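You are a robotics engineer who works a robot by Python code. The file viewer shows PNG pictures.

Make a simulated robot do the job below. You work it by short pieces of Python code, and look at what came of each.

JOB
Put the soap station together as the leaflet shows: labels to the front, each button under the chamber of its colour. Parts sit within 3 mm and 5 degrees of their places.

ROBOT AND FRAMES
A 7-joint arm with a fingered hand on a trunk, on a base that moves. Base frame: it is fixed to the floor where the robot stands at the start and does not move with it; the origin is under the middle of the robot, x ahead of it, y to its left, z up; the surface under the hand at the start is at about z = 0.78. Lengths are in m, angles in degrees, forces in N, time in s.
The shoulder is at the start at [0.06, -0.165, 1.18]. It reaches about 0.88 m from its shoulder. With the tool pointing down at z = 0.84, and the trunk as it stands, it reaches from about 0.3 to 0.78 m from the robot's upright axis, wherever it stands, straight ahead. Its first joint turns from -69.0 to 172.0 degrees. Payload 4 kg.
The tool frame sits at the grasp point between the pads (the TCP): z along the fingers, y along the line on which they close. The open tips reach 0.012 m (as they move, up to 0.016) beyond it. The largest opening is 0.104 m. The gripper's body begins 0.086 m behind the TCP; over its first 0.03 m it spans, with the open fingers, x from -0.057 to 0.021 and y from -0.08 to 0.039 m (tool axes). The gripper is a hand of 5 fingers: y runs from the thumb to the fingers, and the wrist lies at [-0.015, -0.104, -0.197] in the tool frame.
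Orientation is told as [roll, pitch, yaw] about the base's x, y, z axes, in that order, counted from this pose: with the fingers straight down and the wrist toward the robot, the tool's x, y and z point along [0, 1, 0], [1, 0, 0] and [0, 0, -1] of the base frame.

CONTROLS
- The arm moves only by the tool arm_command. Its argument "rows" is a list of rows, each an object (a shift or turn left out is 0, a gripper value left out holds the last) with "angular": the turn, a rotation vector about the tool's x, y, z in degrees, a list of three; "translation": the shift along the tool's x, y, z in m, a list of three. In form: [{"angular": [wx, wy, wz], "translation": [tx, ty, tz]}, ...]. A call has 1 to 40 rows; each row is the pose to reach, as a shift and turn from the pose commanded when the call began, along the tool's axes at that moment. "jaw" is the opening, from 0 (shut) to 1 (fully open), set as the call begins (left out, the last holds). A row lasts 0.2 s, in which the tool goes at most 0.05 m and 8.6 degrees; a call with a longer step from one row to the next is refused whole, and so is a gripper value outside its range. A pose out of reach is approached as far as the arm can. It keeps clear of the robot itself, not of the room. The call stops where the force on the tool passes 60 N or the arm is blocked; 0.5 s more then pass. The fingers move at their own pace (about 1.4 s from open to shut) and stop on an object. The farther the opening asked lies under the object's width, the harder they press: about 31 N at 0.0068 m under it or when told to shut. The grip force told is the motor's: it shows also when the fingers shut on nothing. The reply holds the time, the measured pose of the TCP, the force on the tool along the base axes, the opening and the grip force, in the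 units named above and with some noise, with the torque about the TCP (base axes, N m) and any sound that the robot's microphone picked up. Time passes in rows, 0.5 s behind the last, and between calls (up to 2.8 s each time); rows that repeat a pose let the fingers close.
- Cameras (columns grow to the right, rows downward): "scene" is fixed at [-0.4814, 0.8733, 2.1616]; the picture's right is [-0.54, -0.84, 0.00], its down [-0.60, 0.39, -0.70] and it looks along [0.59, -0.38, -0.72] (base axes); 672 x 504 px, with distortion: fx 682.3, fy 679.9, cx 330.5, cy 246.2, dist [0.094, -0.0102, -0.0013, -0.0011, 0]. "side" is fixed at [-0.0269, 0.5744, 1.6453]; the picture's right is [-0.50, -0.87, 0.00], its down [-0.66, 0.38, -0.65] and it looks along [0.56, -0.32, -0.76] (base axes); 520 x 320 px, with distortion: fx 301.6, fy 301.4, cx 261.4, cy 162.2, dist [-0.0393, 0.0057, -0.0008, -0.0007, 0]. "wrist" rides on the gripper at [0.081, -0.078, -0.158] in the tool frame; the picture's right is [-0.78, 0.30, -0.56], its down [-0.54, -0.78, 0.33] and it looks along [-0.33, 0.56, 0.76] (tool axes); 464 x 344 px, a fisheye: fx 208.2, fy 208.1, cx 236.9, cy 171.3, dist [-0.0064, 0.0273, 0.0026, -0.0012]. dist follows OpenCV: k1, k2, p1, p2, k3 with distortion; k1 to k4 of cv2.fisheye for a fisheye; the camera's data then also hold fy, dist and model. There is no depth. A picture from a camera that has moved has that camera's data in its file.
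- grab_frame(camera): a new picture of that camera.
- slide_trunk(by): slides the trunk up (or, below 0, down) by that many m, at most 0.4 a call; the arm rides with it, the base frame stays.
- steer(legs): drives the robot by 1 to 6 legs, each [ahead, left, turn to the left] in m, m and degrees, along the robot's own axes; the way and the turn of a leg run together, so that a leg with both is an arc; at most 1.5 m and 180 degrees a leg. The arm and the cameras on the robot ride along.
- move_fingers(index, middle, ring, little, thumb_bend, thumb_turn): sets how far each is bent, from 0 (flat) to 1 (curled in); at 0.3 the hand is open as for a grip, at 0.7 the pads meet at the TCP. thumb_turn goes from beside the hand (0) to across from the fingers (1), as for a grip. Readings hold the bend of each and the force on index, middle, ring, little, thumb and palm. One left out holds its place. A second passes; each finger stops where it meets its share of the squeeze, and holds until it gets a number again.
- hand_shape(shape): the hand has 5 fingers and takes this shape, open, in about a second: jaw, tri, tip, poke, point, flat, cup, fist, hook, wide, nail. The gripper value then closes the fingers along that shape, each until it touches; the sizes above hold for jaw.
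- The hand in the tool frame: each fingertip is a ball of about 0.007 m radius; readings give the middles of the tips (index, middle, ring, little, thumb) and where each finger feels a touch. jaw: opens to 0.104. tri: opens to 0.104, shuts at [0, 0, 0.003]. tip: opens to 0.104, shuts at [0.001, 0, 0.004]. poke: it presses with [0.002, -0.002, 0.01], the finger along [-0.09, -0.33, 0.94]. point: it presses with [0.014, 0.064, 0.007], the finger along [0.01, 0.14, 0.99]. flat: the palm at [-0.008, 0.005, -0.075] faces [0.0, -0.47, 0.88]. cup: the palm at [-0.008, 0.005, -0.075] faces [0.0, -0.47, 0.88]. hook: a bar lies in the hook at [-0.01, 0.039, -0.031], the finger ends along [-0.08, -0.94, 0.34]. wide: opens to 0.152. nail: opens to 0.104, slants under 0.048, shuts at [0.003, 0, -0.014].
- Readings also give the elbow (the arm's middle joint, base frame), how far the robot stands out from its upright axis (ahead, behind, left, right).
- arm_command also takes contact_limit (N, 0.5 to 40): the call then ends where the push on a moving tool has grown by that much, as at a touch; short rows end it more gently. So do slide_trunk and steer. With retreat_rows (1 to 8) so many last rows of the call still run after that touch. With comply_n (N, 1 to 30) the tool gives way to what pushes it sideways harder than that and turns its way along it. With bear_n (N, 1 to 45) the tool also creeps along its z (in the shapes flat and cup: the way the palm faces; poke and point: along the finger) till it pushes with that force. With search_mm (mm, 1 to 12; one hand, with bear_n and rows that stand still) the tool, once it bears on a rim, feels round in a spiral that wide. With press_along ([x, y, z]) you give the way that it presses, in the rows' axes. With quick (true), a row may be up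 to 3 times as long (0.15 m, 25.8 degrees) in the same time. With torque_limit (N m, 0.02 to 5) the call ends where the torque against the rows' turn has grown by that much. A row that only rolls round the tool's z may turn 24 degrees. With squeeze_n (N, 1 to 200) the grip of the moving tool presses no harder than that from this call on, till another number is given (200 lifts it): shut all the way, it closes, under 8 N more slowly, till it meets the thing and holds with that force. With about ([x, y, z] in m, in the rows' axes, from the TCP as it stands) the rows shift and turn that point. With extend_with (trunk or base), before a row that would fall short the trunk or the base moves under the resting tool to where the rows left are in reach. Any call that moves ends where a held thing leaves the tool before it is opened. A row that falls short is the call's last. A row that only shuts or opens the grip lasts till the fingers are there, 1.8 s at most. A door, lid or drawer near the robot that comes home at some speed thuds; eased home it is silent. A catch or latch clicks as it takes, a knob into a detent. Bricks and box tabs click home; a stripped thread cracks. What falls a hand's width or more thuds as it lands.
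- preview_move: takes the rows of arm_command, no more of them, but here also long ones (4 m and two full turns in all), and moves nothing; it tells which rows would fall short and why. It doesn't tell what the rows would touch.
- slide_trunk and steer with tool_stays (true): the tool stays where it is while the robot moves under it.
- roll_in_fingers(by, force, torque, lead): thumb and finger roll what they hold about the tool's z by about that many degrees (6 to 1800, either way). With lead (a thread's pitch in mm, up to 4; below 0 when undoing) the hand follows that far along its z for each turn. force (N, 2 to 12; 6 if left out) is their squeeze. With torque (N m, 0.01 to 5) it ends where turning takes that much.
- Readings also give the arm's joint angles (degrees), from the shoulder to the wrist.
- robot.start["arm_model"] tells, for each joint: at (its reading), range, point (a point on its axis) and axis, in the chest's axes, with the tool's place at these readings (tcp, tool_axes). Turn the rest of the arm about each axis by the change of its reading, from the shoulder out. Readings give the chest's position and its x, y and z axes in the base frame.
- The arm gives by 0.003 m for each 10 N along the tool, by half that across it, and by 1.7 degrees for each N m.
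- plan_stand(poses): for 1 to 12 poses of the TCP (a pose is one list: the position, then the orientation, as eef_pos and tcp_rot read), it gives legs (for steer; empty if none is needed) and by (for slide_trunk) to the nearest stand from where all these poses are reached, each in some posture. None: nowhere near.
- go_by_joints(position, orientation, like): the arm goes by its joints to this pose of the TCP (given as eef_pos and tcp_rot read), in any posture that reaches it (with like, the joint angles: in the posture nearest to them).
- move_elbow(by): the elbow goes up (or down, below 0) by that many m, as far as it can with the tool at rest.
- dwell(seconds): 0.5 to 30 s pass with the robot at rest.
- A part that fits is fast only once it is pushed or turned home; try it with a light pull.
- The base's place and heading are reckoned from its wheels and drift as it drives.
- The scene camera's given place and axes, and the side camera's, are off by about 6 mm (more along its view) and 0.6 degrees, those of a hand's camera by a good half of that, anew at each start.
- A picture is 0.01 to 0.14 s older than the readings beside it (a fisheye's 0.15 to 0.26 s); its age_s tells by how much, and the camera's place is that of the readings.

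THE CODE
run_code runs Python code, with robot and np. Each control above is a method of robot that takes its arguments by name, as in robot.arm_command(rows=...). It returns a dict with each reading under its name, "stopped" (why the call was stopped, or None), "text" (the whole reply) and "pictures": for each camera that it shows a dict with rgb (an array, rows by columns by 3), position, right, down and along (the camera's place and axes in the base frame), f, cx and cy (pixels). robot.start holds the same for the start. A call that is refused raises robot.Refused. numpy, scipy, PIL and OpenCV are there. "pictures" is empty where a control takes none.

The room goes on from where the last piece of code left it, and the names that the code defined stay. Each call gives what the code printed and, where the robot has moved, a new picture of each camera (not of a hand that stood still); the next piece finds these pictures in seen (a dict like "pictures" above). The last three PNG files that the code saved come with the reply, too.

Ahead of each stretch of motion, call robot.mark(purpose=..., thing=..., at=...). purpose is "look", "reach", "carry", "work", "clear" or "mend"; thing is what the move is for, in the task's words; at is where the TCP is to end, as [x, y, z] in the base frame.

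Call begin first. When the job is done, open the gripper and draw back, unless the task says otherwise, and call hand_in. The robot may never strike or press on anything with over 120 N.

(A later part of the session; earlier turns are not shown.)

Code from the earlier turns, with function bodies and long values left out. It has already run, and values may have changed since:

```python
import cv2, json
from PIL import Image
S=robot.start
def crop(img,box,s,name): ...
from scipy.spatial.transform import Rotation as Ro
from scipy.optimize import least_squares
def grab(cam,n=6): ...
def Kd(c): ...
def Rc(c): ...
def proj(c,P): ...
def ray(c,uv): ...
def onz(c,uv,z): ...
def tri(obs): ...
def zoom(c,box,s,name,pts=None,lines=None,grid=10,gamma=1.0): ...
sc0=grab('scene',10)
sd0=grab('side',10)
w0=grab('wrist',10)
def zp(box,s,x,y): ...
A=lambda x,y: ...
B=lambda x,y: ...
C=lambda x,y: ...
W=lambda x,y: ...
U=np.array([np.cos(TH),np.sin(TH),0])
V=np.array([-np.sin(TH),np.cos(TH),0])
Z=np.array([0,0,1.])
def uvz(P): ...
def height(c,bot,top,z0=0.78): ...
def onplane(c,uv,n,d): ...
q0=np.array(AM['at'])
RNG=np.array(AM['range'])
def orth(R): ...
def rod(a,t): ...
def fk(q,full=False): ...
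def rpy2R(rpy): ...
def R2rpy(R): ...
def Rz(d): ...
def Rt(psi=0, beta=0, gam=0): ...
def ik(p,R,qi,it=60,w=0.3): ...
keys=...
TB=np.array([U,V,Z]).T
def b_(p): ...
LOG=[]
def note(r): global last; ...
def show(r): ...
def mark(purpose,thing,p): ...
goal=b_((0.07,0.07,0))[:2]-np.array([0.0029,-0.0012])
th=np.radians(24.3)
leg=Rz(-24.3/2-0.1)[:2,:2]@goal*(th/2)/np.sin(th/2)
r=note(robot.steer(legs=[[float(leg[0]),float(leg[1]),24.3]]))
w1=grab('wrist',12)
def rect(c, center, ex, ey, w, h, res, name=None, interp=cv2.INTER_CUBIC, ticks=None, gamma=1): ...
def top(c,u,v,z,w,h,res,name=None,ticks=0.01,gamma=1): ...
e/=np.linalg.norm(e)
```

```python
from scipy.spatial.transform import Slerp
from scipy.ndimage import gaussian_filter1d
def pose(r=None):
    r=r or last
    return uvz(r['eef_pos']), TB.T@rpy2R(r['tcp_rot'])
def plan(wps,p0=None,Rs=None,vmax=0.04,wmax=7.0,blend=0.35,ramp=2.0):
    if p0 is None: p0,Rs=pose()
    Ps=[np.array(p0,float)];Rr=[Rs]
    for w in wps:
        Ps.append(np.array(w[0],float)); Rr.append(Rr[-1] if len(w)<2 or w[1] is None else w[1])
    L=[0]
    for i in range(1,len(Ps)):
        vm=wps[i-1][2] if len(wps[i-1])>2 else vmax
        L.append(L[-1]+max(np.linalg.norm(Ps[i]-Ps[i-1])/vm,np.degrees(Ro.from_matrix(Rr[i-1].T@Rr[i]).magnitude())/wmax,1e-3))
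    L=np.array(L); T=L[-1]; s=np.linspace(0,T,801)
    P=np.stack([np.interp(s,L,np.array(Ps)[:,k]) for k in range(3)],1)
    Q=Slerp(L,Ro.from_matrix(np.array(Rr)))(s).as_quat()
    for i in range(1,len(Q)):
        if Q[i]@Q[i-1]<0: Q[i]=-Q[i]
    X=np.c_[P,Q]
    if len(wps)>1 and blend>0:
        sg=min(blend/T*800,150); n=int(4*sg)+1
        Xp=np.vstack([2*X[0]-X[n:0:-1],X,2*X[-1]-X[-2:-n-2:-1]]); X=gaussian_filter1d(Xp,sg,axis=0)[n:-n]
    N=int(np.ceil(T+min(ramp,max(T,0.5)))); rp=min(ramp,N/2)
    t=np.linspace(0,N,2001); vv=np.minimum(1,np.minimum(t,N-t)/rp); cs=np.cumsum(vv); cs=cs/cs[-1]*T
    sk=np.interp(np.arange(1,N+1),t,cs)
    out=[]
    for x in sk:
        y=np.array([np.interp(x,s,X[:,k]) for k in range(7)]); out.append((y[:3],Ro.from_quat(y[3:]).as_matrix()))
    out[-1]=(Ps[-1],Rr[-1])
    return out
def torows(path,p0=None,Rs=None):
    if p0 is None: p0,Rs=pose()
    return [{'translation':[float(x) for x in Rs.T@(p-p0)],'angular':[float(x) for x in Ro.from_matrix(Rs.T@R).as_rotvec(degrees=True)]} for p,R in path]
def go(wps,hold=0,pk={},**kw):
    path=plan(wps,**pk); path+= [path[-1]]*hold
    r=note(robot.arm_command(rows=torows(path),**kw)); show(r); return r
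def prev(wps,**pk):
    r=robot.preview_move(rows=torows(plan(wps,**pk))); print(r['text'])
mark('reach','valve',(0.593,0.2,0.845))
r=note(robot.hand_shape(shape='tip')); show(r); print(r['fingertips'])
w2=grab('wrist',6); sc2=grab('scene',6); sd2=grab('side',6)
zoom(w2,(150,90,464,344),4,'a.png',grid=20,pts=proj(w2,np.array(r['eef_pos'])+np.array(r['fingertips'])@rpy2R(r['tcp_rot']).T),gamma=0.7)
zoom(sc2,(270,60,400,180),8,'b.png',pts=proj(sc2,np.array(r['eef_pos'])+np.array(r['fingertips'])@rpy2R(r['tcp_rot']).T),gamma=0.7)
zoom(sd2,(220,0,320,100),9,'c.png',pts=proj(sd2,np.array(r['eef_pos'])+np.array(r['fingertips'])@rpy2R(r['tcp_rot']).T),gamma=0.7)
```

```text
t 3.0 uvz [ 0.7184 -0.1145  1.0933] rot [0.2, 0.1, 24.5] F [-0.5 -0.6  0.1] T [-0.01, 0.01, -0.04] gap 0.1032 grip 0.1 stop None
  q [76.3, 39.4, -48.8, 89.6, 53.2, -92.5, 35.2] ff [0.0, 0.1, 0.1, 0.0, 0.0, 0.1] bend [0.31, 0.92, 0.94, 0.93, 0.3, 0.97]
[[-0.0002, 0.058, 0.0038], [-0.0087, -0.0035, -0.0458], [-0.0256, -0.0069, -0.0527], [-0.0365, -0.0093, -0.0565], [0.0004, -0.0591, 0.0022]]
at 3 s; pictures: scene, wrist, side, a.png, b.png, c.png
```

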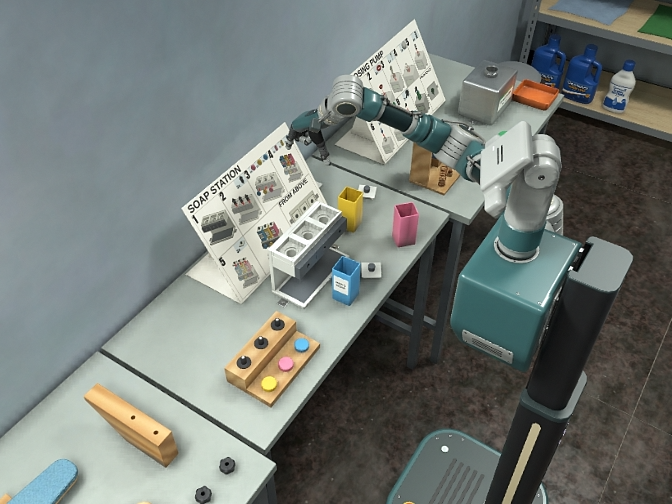

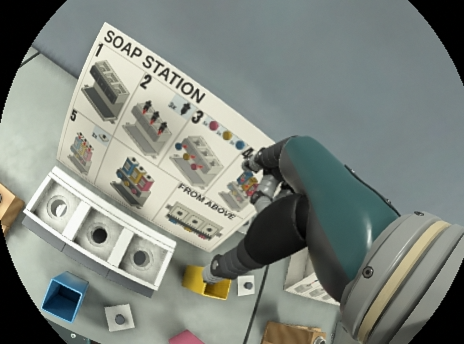

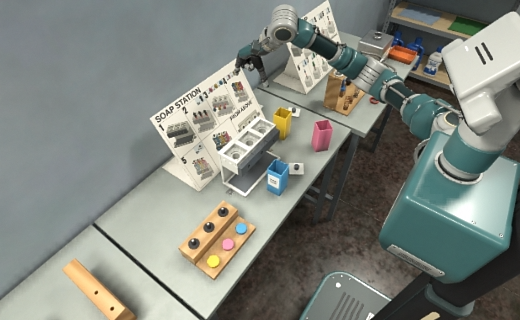

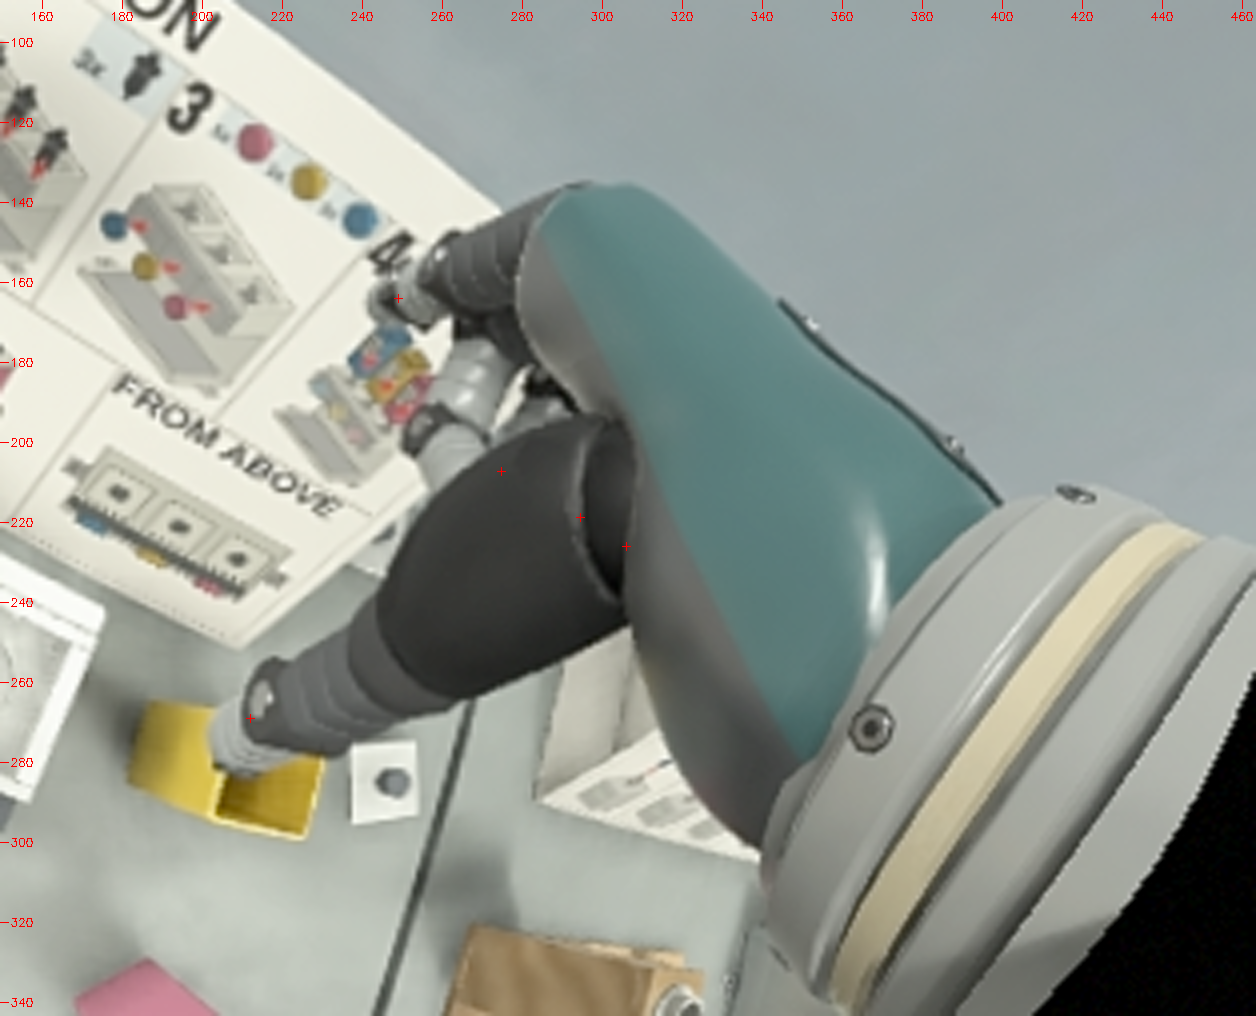

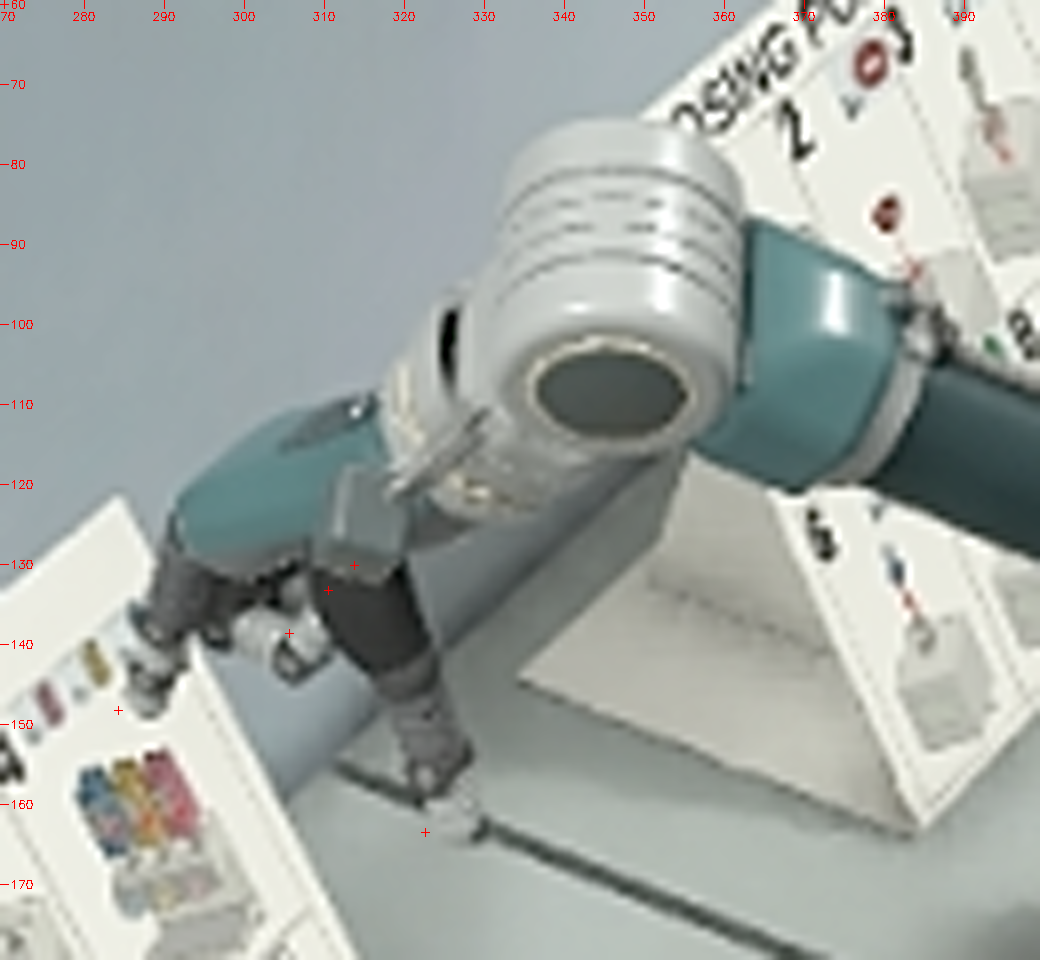

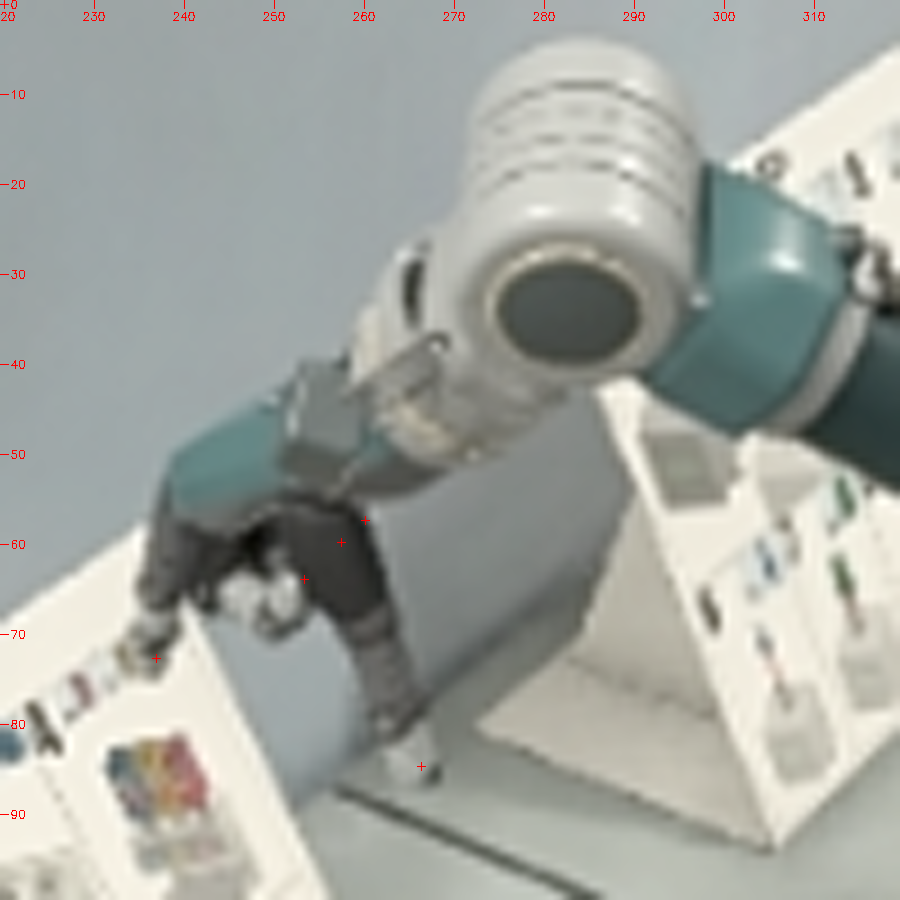

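```python
mark('reach','valve',(0.595,0.203,0.845))
wps=[((0.605,0.185,1.0),Rt(0)),((0.595,0.203,0.90),Rt(0),0.03)]
prev(wps)
r=go(wps,jaw=0.33); print(r['fingertips'])
w3=grab('wrist',10)
top(w3,0.56,0.27,0.825,0.24,0.18,0.0002,'a.png')
zoom(w3,(60,130,300,344),5,'b.png',grid=20)
```

```text
every row is in reach
fingertips at the last pose, as now bent (base frame): [[0.509, 0.455, 0.897], [0.457, 0.422, 0.946], [0.46, 0.406, 0.953], [0.463, 0.395, 0.957], [0.403, 0.407, 0.898]]
t 7.0 uvz [0.5943 0.2046 0.9016] rot [-0.2, 0.1, 24.4] F [ 0.1  0.9 -0.1] T [0.02, 0.02, 0.05] gap 0.0327 grip 0.1 stop None
  q [67.2, 8.5, -79.1, 97.7, 31.2, -95.0, 80.3] ff [0.0, 0.0, 0.0, 0.0, 0.0, 0.1] bend [0.56, 0.93, 0.95, 0.96, 0.57, 1.0]
   joints allow a turn about the tool's z of: [110.0, -190.0]
[[-0.0004, 0.0239, 0.0046], [-0.0093, -0.004, -0.047], [-0.0245, -0.0074, -0.0551], [-0.0362, -0.0074, -0.0619], [0.0, -0.026, 0.0032]]
at 7 s; pictures: scene, wrist, side, a.png, b.png
```

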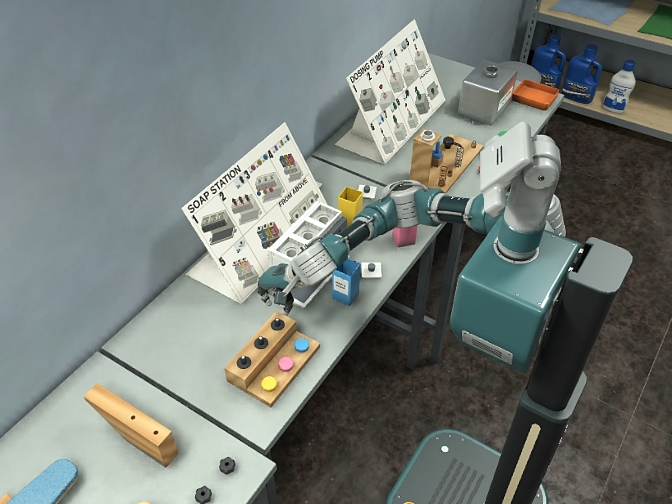

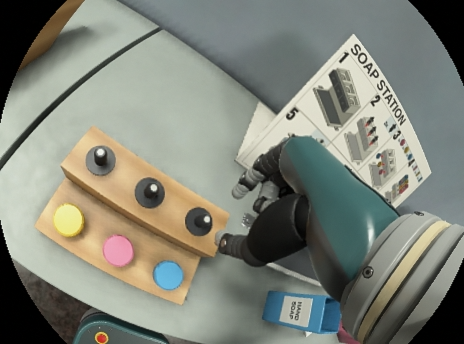

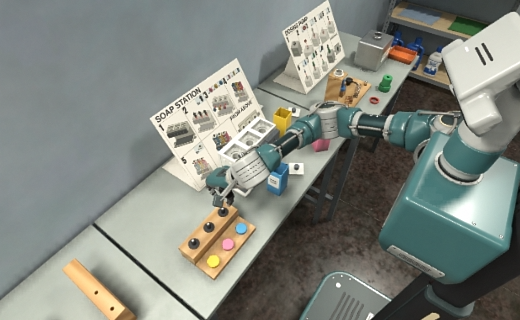

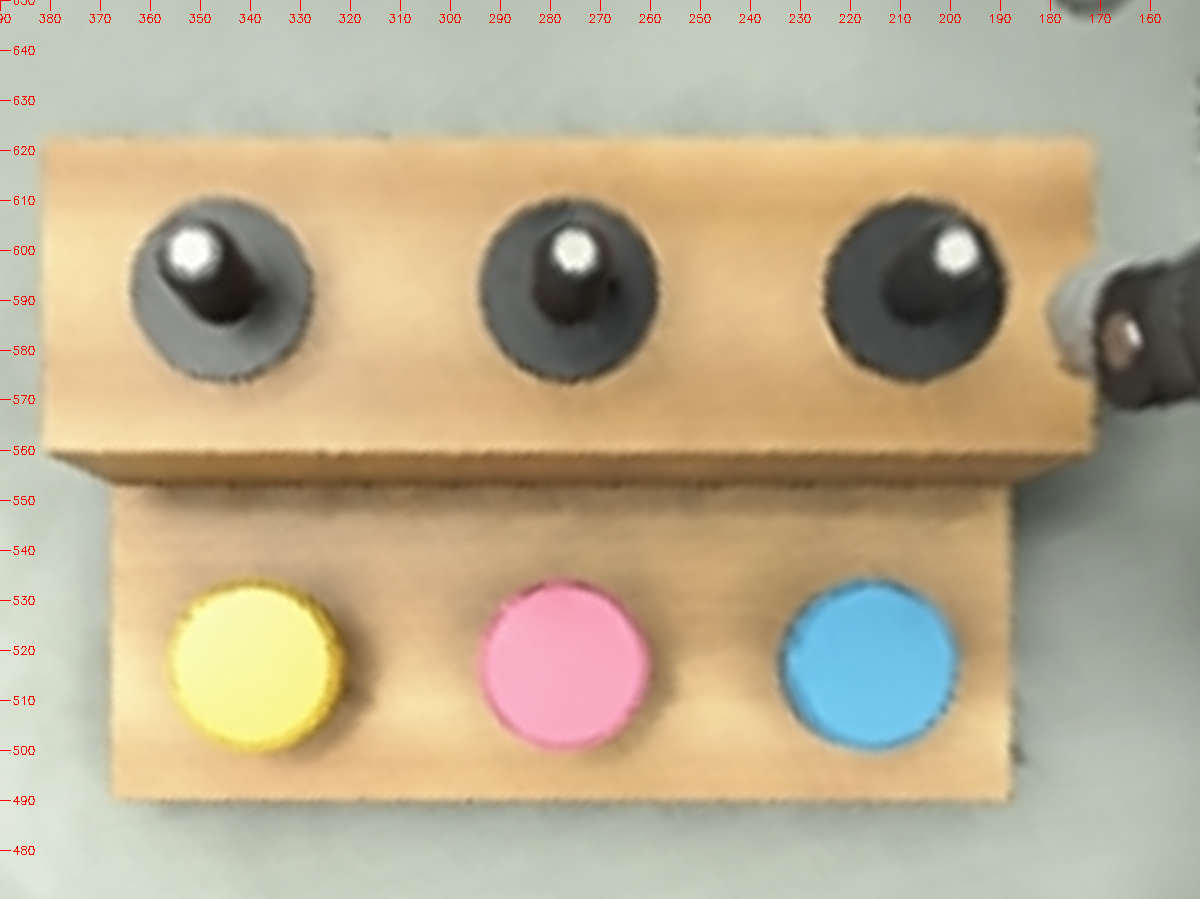

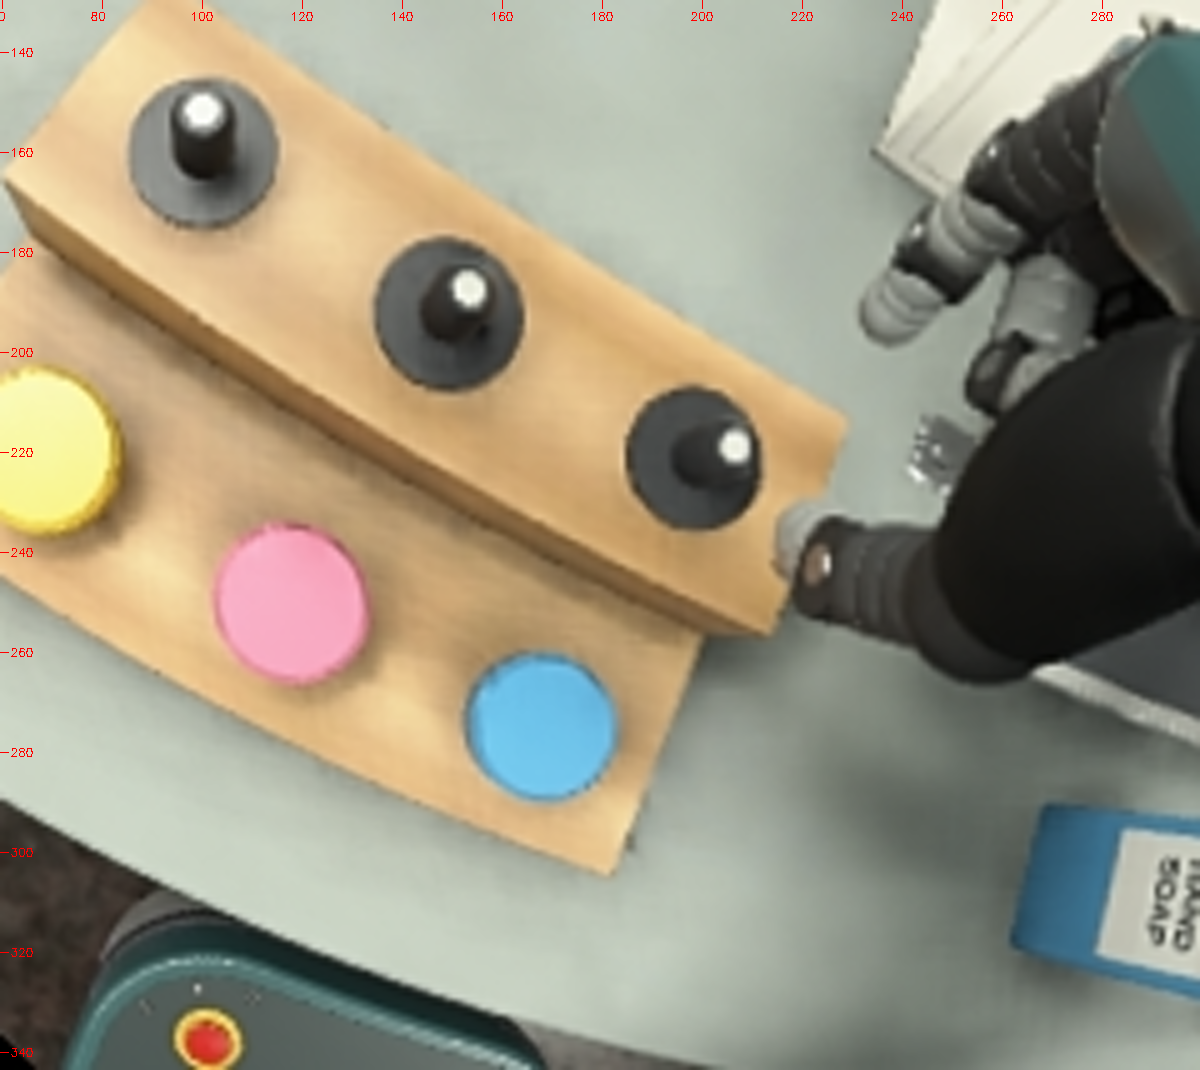

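```python
def rp(c,u,v,z,w,h,res):
    nx,ny=int(w/res),int(h/res)
    return lambda x,y: tuple(proj(c,b_((u+(ny/2-y)*res,v-(x-nx/2)*res,z)))[0])
T3=rp(w3,0.56,0.27,0.825,0.24,0.18,0.0002); T1=rp(w1,0.645,-0.015,0.945,0.28,0.16,0.00022)
Z1=lambda x,y: zp((0,140),5,x,y); Z3=lambda x,y: zp((60,130),5,x,y)
CAM={'sc':sc0,'sd':sd0,'w0':w0,'w1':w1,'w3':w3}
OBS={
'pin1':{'w3':T3(957,250),'sc':C(561,178)},'pin2':{'w3':T3(575,249),'sc':C(409,342)},'pin3':{'w3':T3(191,250),'sc':C(253,517)},
'fl1':{'w3':T3(916,289),'sc':C(565,219)},'fl2':{'w3':T3(569,290),'sc':C(415,384)},'fl3':{'w3':T3(223,290),'sc':C(261,560)},
'hBR':{'w3':T3(1094,141),'sc':C(553,97)},'hFR':{'w3':T3(1095,453),'sc':C(730,197),'w1':Z1(75,281)},'hFL':{'w3':T3(46,453),'sc':C(271,722)},'hBL':{'w3':T3(44,137),'sc':C(87,617)},
'lFR':{'w3':T3(1012,799),'sc':C(947,397)},'lFL':{'w3':T3(111,799),'sc':C(503,935)},'lBL':{'w3':T3(113,484),'sc':C(281,800)},'lBR':{'w3':T3(1012,486),'sc':C(735,276)},
'bB':{'w3':T3(871,665),'sc':C(781,397)},'bP':{'w3':T3(565,665),'sc':C(639,568)},'bY':{'w3':T3(255,665),'sc':C(488,747)},
'p1':{'w1':T1(274.3,355.5),'sc':A(219.5,507),'sd':B(243,450)},'p2':{'w1':T1(602.3,356),'sc':A(335,389),'sd':B(357,346)},'p3':{'w1':T1(931.5,356),'sc':A(444.5,278),'sd':B(459,247)},
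'tFL':{'w1':T1(111,510),'sc':A(235,610),'sd':B(253,553)},'tFR':{'w1':T1(1097,509),'sc':A(575,257),'sd':B(570,240)},
'lid1':{'sc':A(782,634),'sd':B(733,568),'w0':W(34,1068),'w1':Z1(598,896)},
'lid2':{'sc':A(748,88),'sd':B(711,113),'w0':W(695,773),'w1':Z1(1244,727)},
'pa':{'sc':A(942,213),'sd':B(880,215),'w0':W(357,1035)},'pb':{'sc':A(988,298),'sd':B(920,283),'w0':W(242,1133)},'pc':{'sc':A(1112,273),'sd':B(1022,268),'w0':W(345,1262)},
'ya':{'sc':A(608,82),'sd':B(605,97),'w0':W(438,610)},'yb':{'sc':A(546,152),'sd':B(547,155),'w0':W(312,602)},'yc':{'sc':A(662,193),'sd':B(640,187),'w0':W(278,728),'w1':Z1(1015,768)},'yd':{'sc':A(722,122),'sd':B(695,130),'w0':W(420,738),'w1':Z1(1133,800)},
'b1':{'sc':A(632,712),'sd':B(603,645),'w1':Z1(204,840)},'b2':{'sc':A(505,655),'sd':B(498,590),'w1':Z1(258,690)},'b3':{'sc':A(580,568),'sd':B(565,513),'w1':Z1(410,766)},'b4':{'sc':A(703,615),'sd':B(672,557),'w1':Z1(359,911)},
'bb2':{'sc':A(508,866),'sd':B(497,762),'w3':Z3(1045,803)},'bb1':{'sc':A(628,915),'sd':B(595,806),'w3':Z3(1010,945)},
'leafL':{'sc':zp((170,110),6,425,1163),'w1':Z1(278,92),'w3':Z3(872,153)},
}
def corr(c,x,fixed):
    c=dict(c); R=Rc(c); c['position']=c['position']+R@x[:3]; R=R@Ro.from_rotvec(x[3:6]).as_matrix()
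    c['right'],c['down'],c['along']=R.T; return c
def cams(x):
    out={}
    for k,c in CAM.items():
        if k=='sc': out[k]=corr(c,x[0:6],1)
        elif k=='sd': out[k]=corr(c,x[6:12],1)
        else:
            d=corr(c,x[12:18],0)
            if k=='w0':
                Rw=Rz(np.degrees(x[20])); d['position']=Rw@d['position']+np.array([x[18],x[19],0])
                for a in('right','down','along'): d[a]=Rw@d[a]
            out[k]=d
    return out
sig=np.r_[[0.005,0.005,0.009],[0.008]*3,[0.005,0.005,0.009],[0.008]*3,[0.003,0.003,0.004],[0.005]*3,0.004,0.004,0.005]
def BA(extra=None):
    names=list(OBS); P0=np.array([tri([(CAM[k],uv) for k,uv in OBS[n].items()])[0] for n in names])
    idx={k:[i for i,n in enumerate(names) if k in OBS[n]] for k in CAM}
    def res(x):
        cs=cams(x); P=x[21:].reshape(-1,3); out=[x[:21]/sig]
        for k in CAM:
            if idx[k]: out.append(((proj(cs[k],P[idx[k]])-np.array([OBS[names[i]][k] for i in idx[k]]))/0.4).ravel())
        D=dict(zip(names,uvz(P)))
        for grp in (['pin1','pin2','pin3'],['fl1','fl2','fl3'],['hBR','hFR','hFL','hBL'],['lFR','lFL','lBL','lBR'],['bB','bP','bY'],['p1','p2','p3','tFL','tFR'],['pa','pb','pc','ya','yb','yc','yd','b1','b2','b3','b4'],['bb1','bb2','leafL']):
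            z=np.array([D[g][2] for g in grp]); out.append((z-z.mean())/0.0005)
        for a,b in (('pin1','fl1'),('pin2','fl2'),('pin3','fl3'),('b1','bb1'),('b2','bb2')): out.append((D[a]-D[b])[:2]/0.0005)
        if extra: out.append(extra(cs,D))
        return np.concatenate(out)
    s=least_squares(res,np.r_[np.zeros(21),P0.ravel()],loss='soft_l1',x_scale=0.005)
    cov=np.linalg.inv(s.jac.T@s.jac); sd=np.sqrt(np.diag(cov))
    print('cost',s.cost,'n',len(s.fun)); print(s.x[:21].round(4)); print(sd[:21].round(4))
    return s.x[:21],dict(zip(names,uvz(s.x[21:].reshape(-1,3)))),dict(zip(names,sd[21:].reshape(-1,3)))
XC,PTS,SD=BA()
for n in PTS: print(n,PTS[n],SD[n])
```

```text
cost 139.77733015346533 n 271
[-0.0002 -0.0017  0.0035 -0.0034 -0.0046 -0.0057  0.0016  0.0033 -0.008  -0.0002  0.0025 -0.0007  0.0004 -0.001   0.0013 -0.0035 -0.0017  0.0003  0.001
 -0.0025  0.0011]
[0.0042 0.0044 0.005  0.0027 0.0028 0.0019 0.0039 0.0043 0.0054 0.004  0.0041 0.0035 0.0027 0.0028 0.0039 0.0038 0.0033 0.0019 0.0015 0.0026 0.0036]
pin1 [0.5882 0.2114 0.8588] [0.0034 0.0029 0.004 ]
pin2 [0.5885 0.2766 0.8589] [0.0033 0.0029 0.004 ]
pin3 [0.5885 0.3419 0.8589] [0.0033 0.0029 0.004 ]
fl1 [0.5882 0.2114 0.8387] [0.0034 0.0029 0.0041]
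fl2 [0.5884 0.2766 0.8387] [0.0033 0.0029 0.0041]
fl3 [0.5884 0.3417 0.8387] [0.0033 0.0029 0.004 ]
hBR [0.6184 0.1754 0.8332] [0.0036 0.003  0.0041]
hFR [0.5591 0.1753 0.8329] [0.0035 0.003  0.0041]
hFL [0.5586 0.3768 0.8334] [0.0033 0.003  0.004 ]
hBL [0.6191 0.3772 0.8333] [0.0033 0.0031 0.004 ]
lFR [0.4876 0.1766 0.798 ] [0.0034 0.003  0.004 ]
lFL [0.488 0.377 0.798] [0.0033 0.0029 0.0039]
lBL [0.5583 0.3764 0.7981] [0.0033 0.003  0.004 ]
lBR [0.5575 0.1765 0.798 ] [0.0035 0.003  0.004 ]
bB [0.5176 0.212  0.8122] [0.0034 0.003  0.004 ]
bP [0.5177 0.2765 0.8121] [0.0033 0.0029 0.004 ]
bY [0.5178 0.3418 0.8121] [0.0033 0.0029 0.004 ]
p1 [0.6476 0.0637 0.9467] [0.0034 0.003  0.0036]
p2 [ 0.6473 -0.008   0.9467] [0.0034 0.003  0.0036]
p3 [ 0.6471 -0.0798  0.9466] [0.0034 0.003  0.0036]
tFL [0.6138 0.1001 0.9464] [0.0034 0.0029 0.0035]
tFR [ 0.6134 -0.1158  0.9464] [0.0034 0.003  0.0036]
lid1 [ 0.5118 -0.1069  0.8053] [0.0037 0.0032 0.0039]
lid2 [ 0.6873 -0.3734  0.805 ] [0.0042 0.0035 0.0043]
pa [ 0.5338 -0.2615  0.8962] [0.0037 0.0033 0.0036]
pb [ 0.4971 -0.2281  0.8964] [0.0037 0.0032 0.0036]
pc [ 0.4632 -0.2655  0.8965] [0.0037 0.0032 0.0036]
ya [ 0.6867 -0.2555  0.8964] [0.0039 0.0034 0.0036]
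yb [ 0.6825 -0.2056  0.8962] [0.0038 0.0034 0.0036]
yc [ 0.6325 -0.2102  0.8964] [0.0037 0.0032 0.0036]
yd [ 0.6364 -0.2624  0.8963] [0.0037 0.0033 0.0036]
b1 [0.4973 0.0261 0.8963] [0.0035 0.003  0.0036]
b2 [0.5485 0.0293 0.8965] [0.0035 0.003  0.0036]
b3 [ 0.551  -0.0223  0.8962] [0.0035 0.003  0.0036]
b4 [ 0.5006 -0.0257  0.8965] [0.0035 0.003  0.0036]
bb2 [0.5484 0.0294 0.7815] [0.0035 0.003  0.0037]
bb1 [0.4972 0.0261 0.7816] [0.0035 0.003  0.0037]
leafL [0.7341 0.1774 0.7819] [0.0038 0.0031 0.0038]
at 7 s; pictures: none, as the robot has not moved
```

```python
def wc(c): return corr(c,XC[12:18],0)
def sphere_outline(c,P,rad):
    d=P-c['position']; D=np.linalg.norm(d); d/=D; a=np.cross(d,[0.3,0.5,0.8]); a/=np.linalg.norm(a); b=np.cross(d,a)
    t=np.linspace(0,2*np.pi,40); return proj(c,P+rad*(np.cos(t)[:,None]*a+np.sin(t)[:,None]*b))
def tips(r): return np.array(r['eef_pos'])+np.array(r['fingertips'])@rpy2R(r['tcp_rot']).T
r3=last; tp=tips(r3)
a=zoom(w3,(205,170,265,260),10,None,lines=[sphere_outline(w3,tp[i],0.007) for i in(0,4)],gamma=0.8)
b=zoom(w3,(205,170,265,260),10,None,lines=[sphere_outline(wc(w3),tp[i],0.007) for i in(0,4)],gamma=0.8)
Image.fromarray(np.hstack([a,b])).save('a.png')
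sc3=grab('scene',6); sd3=grab('side',6)
scc=corr(sc3,XC[:6],1); sdc=corr(sd3,XC[6:12],1)
a=zoom(sc3,(250,270,310,335),10,None,lines=[sphere_outline(scc,tp[i],0.007) for i in(0,4)],gamma=0.8)
b=zoom(sd3,(200,168,248,220),12.5,None,lines=[sphere_outline(sdc,tp[i],0.007) for i in(0,4)],gamma=0.8)
Image.fromarray(np.hstack([a,b])).save('b.png')
for c,r in ((w3,r3),(w2,LOG[1]),(w0,S)):
    R=rpy2R(r['tcp_rot']); print(R.T@(c['position']-np.array(r['eef_pos'])), R.T@c['along'], R.T@c['right'])
print([robot.grab_frame(camera='wrist')['pictures']['wrist']['position'] for i in range(3)])
```

```text
[ 0.0812 -0.0783 -0.1578] [-0.3323  0.5561  0.7618] [-0.7774  0.2957 -0.555 ]
[ 0.0826 -0.0784 -0.159 ] [-0.3371  0.5549  0.7606] [-0.7742  0.2961 -0.5592]
[ 0.0824 -0.0785 -0.157 ] [-0.3336  0.5567  0.7608] [-0.7769  0.2947 -0.5563]
[array([0.3519, 0.474 , 1.0593]), array([0.3519, 0.474 , 1.0593]), array([0.3519, 0.474 , 1.0593])]
at 7 s; pictures: a.png, b.png
```

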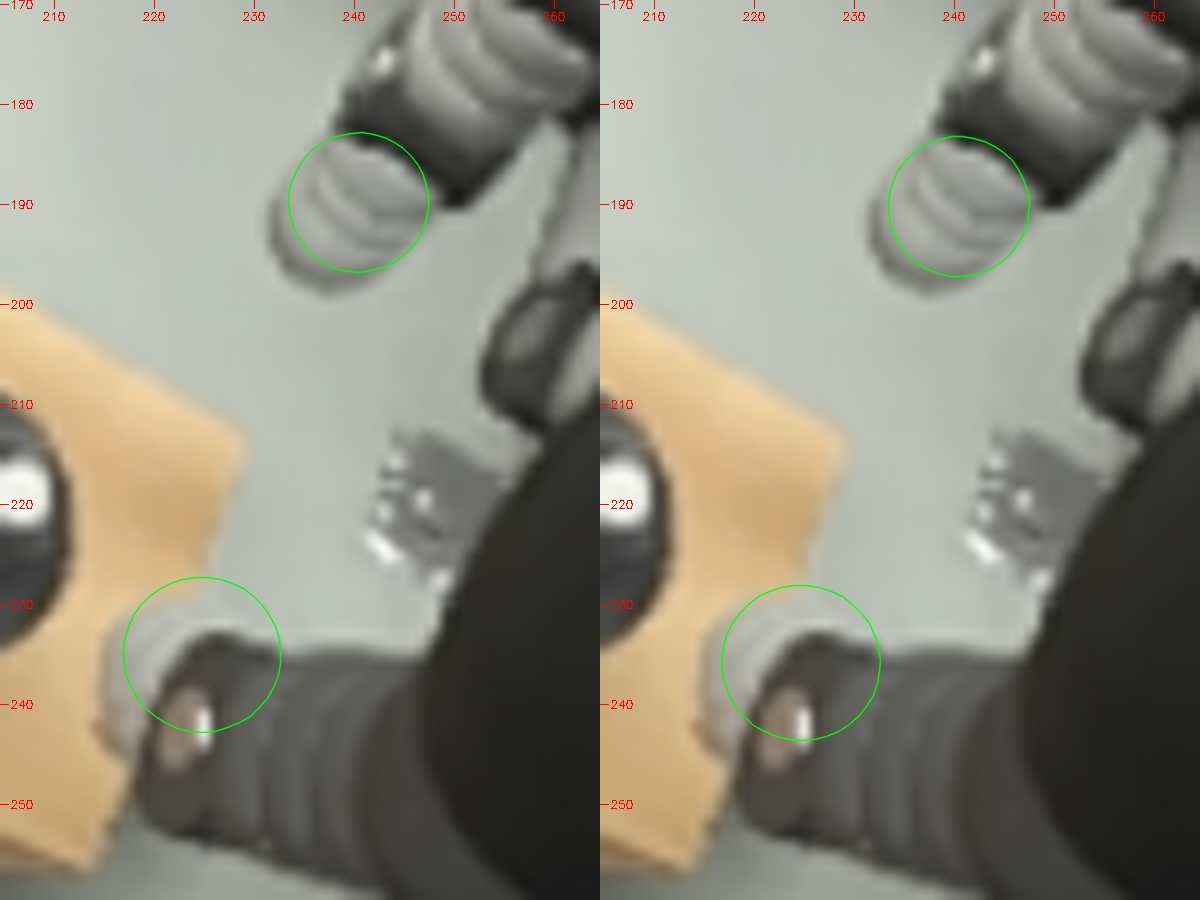

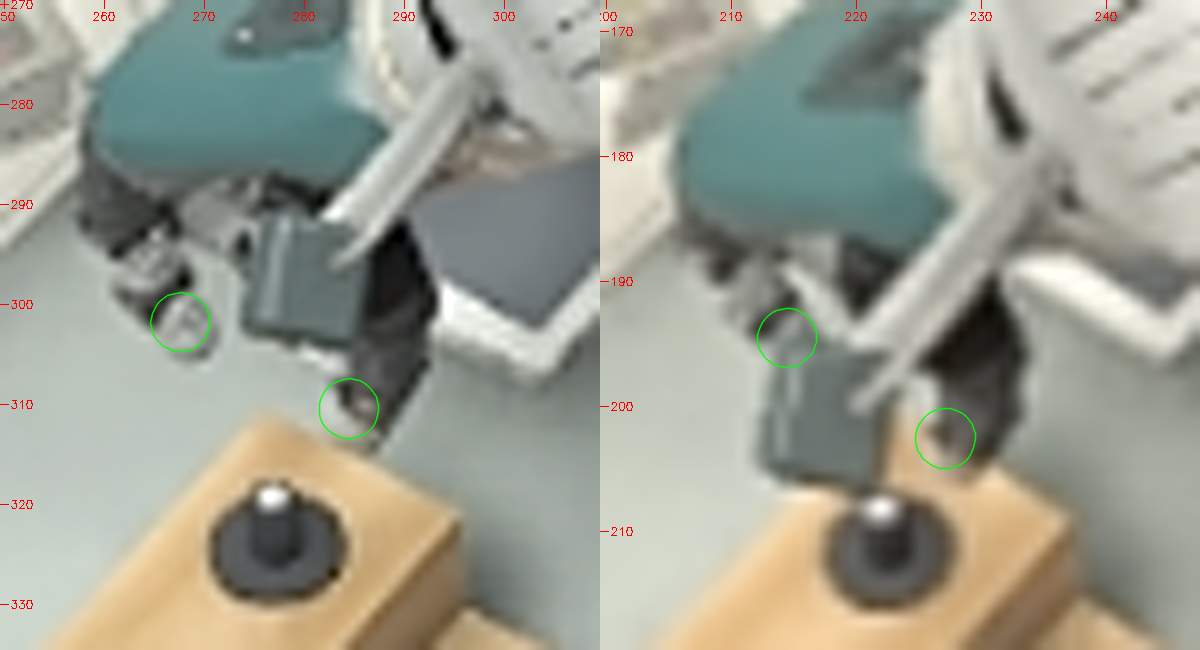

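```python
print(w1['position'],w2['position'],w1['along'],w2['along'])
mark('reach','valve',(0.589,0.2114,0.854))
r=go([((0.5895,0.211,0.872),Rt(0),0.025),((0.589,0.2114,0.854),Rt(0),0.015)])
w4=grab('wrist',10); r4=r
tp=tips(r)
def circ(c,ctr,rad,n=(0,0,1),k=48):
    n=np.array(n,float); n/=np.linalg.norm(n); a=np.cross(n,[0.3,0.5,0.1]); a/=np.linalg.norm(a); b=np.cross(n,a)
    t=np.linspace(0,2*np.pi,k); return proj(c,(np.array(ctr)+rad*(np.cos(t)[:,None]*a+np.sin(t)[:,None]*b))@TB.T)
c=wc(w4)
zoom(w4,(190,165,280,265),10,'a.png',lines=[sphere_outline(c,tp[i],0.007) for i in(0,4)]+[circ(c,PTS['fl1'],0.017),circ(c,PTS['pin1'],0.004)],gamma=0.7)
top(c,0.56,0.27,0.8387,0.24,0.18,0.0002,'b.png',gamma=0.8)
```

```text
[0.5965 0.2353 1.2526] [0.5964 0.2348 1.2527] [ 0.6422 -0.0748 -0.763 ] [ 0.6424 -0.0748 -0.7627]
t 8.6 uvz [0.5893 0.2103 0.852 ] rot [-0.2, 0.0, 24.4] F [0.2 0.7 0.1] T [0.03, 0.0, 0.0] gap 0.0327 grip 0.0 stop None
  q [63.7, 7.7, -82.9, 95.1, 27.3, -90.9, 82.5] ff [0.0, 0.0, 0.0, 0.0, 0.1, 0.0] bend [0.56, 0.93, 0.95, 0.96, 0.57, 1.0]
   joints allow a turn about the tool's z of: [110.0, -180.0]
at 9 s; pictures: scene, wrist, side, a.png, b.png
```

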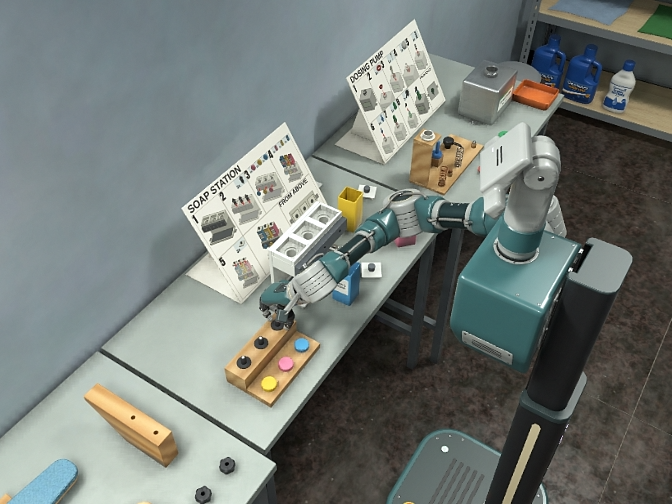

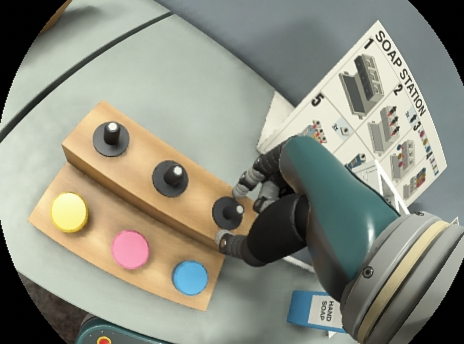

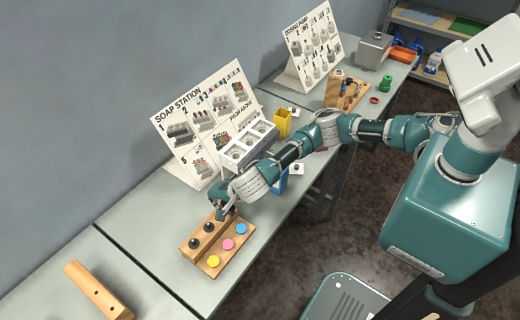

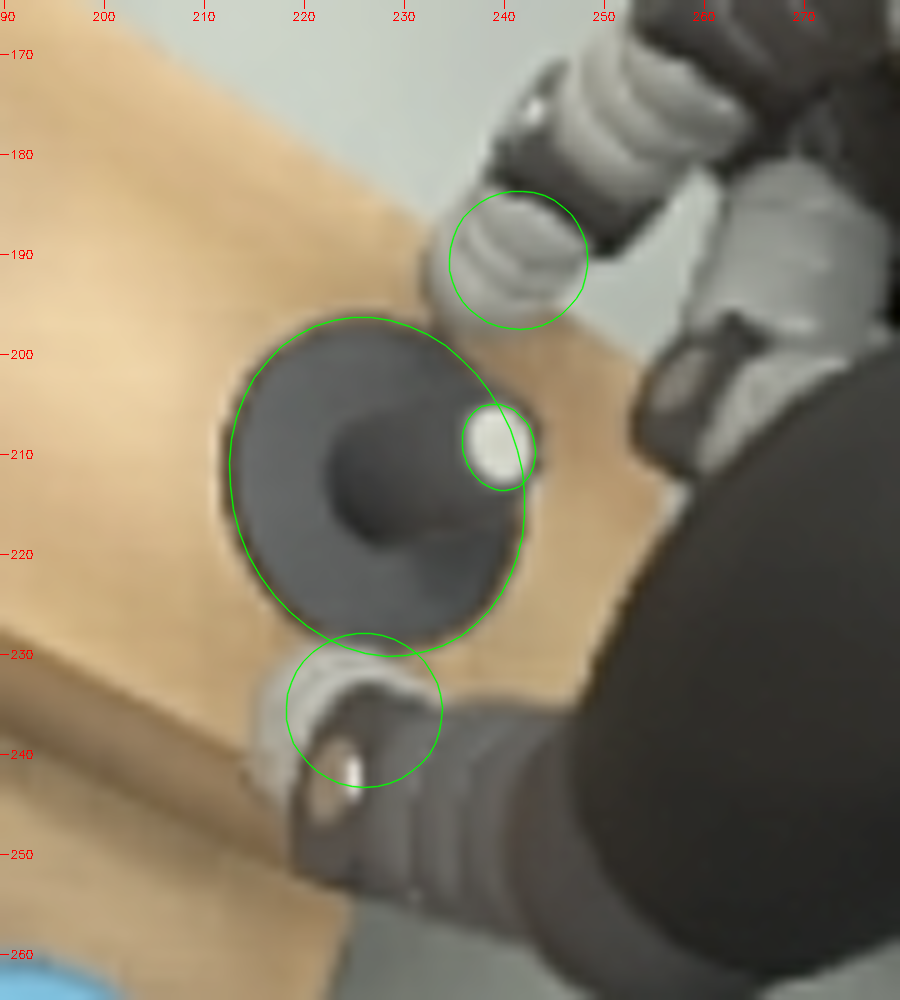

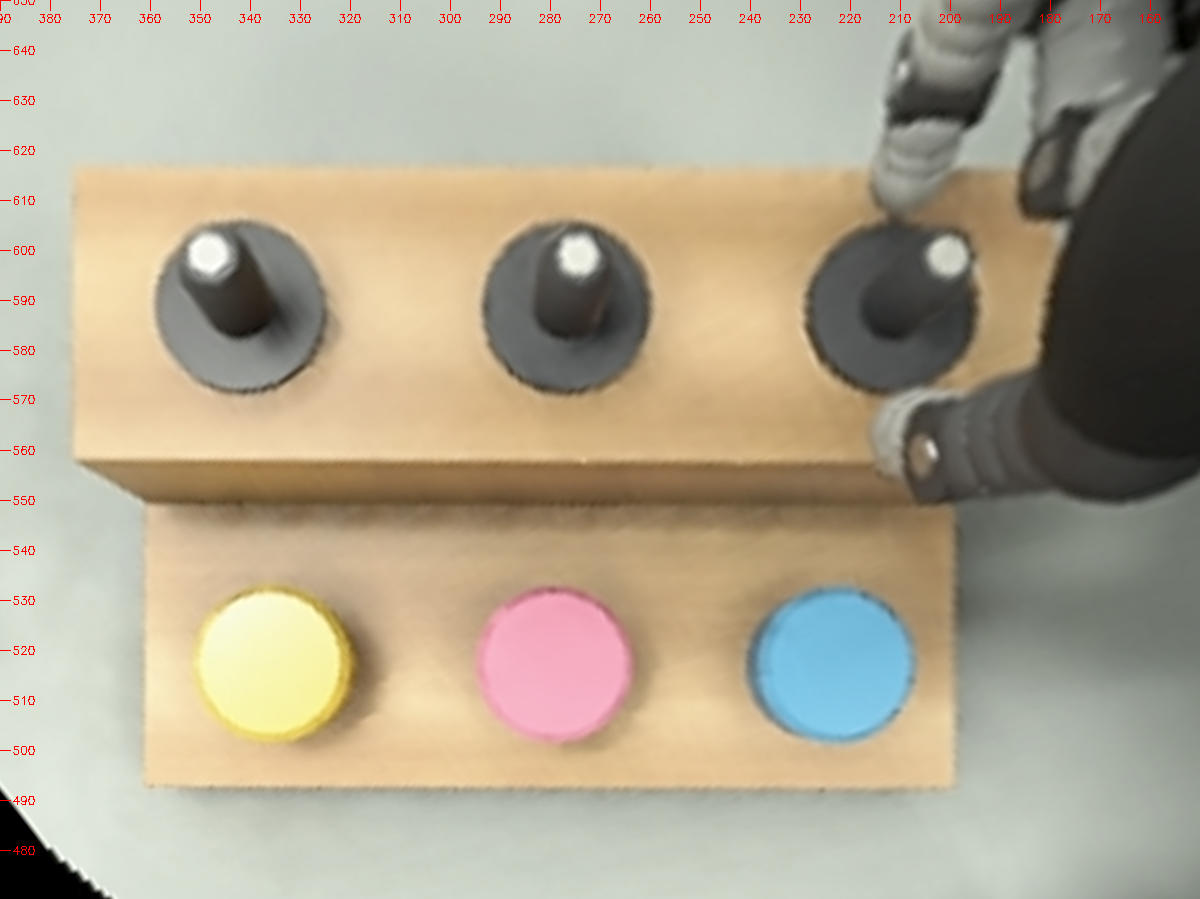

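```python
MP=np.array([0.0815,-0.0783,-0.158]); MR=np.mean([rpy2R(r['tcp_rot']).T@Rc(c) for c,r in ((w3,r3),(w2,LOG[1]),(w0,S),(w1,LOG[0]),(w4,r4))],0); MR=orth(MR)
def campose(c):
    R=Rc(c)@MR.T; return uvz(c['position']-R@MP), TB.T@R
for c,r in ((w3,r3),(w2,LOG[1]),(w1,LOG[0]),(w4,r4)):
    print(campose(c)[0],pose(r)[0],R2rpy(campose(c)[1]).round(2),R2rpy(pose(r)[1]).round(2), (r['pictures']['wrist']['position']-c['position']) if r['pictures'] else '')
def still(n=1,**kw):
    r=note(robot.arm_command(rows=[{'translation':[0,0,0],'angular':[0,0,0]}]*n,**kw)); show(r); return r
r=still(1,jaw=0,squeeze_n=20); print(r['fingertips']); print(r['text'])
w5=grab('wrist',10); r5=r; c=wc(w5); tp=tips(r)
zoom(w5,(190,165,280,265),10,'a.png',lines=[sphere_outline(c,tp[i],0.007) for i in(0,4)]+[circ(c,PTS['fl1'],0.017),circ(c,PTS['pin1'],0.004)],gamma=0.7)
sc5=grab('scene',6); zoom(sc5,(250,280,310,340),14,'b.png',gamma=0.7)
print(campose(w5)[0])
```

```text
[0.5944 0.2047 0.9013] [0.5943 0.2046 0.9016] [-0.04  0.07  0.02] [-0.2  0.1  0. ] 
[ 0.7181 -0.1139  1.0945] [ 0.7184 -0.1145  1.0933] [0.02 0.15 0.09] [0.2 0.1 0.1] 
[ 0.7184 -0.1135  1.0944] [ 0.7185 -0.1141  1.0931] [0.   0.18 0.13] [0.2 0.1 0.1] 
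[0.5882 0.2125 0.8533] [0.5893 0.2103 0.852 ] [-0.08 -0.   -0.02] [-0.2  0.   0. ] 
t 10.7 uvz [0.5895 0.2104 0.8519] rot [-0.2, 0.0, 24.4] F [ 1.4  0.1 -0.2] T [0.03, -0.07, -0.02] gap 0.0108 grip 20.3 stop None
  q [63.6, 7.7, -82.9, 95.1, 27.2, -90.9, 82.5] ff [19.6, 0.0, 0.0, 0.1, 17.8, 0.0] bend [0.66, 0.97, 0.99, 1.0, 0.67, 1.0]
   mean force: [0.61, 0.27, 0.2] | touch: [[-0.0003, 0.0086, 0.0044], -, -, -, [-0.0013, -0.0046, 0.0027]] | joints allow a turn about the tool's z of: [110.0, -180.0]
[[0.0008, 0.0119, 0.0041], [-0.009, -0.003, -0.053], [-0.0236, -0.0068, -0.0607], [-0.0352, -0.0067, -0.0669], [0.0003, -0.0102, 0.0021]]
time_s: 10.7
eef_pos: [0.4499, 0.4351, 0.8519]
tcp_rot: [-0.2, 0.0, 24.4]
ft_force: [1.2, 0.7, -0.2]
mean force: [0.61, 0.27, 0.2]
ft_torque: [0.03, -0.07, -0.02]
finger_gap: 0.0108
grip_force: 20.3
shape: tip
bend: [0.66, 0.97, 0.99, 1.0, 0.67, 1.0]
finger forces: [19.6, 0.0, 0.0, 0.1, 17.8, 0.0]
fingertips: [[0.0008, 0.0119, 0.0041], [-0.009, -0.003, -0.053], [-0.0236, -0.0068, -0.0607], [-0.0352, -0.0067, -0.0669], [0.0003, -0.0102, 0.0021]]
touch: [[-0.0003, 0.0086, 0.0044], -, -, -, [-0.0013, -0.0046, 0.0027]]
joint angles: [63.6, 7.7, -82.9, 95.1, 27.2, -90.9, 82.5]
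elbow: [0.4435, 0.0701, 1.0307]
joints allow a turn about the tool's z of: [110.0, -180.0]
trunk travel left (down, up): [-0.675, 0.235]
robot x, y, heading: [0.032, 0.0897, 24.4]
stands out: [0.564, 0.24, 0.24, 0.247]
chest position: [0.0348, 0.0939, 1.1781]
chest axes: [[0.9107, 0.4132, -0.0029], [-0.4132, 0.9107, 0.0007], [0.003, 0.0006, 1.0]]
[0.5883 0.2126 0.8532]
at 11 s; pictures: scene, wrist, side, a.png, b.png
```

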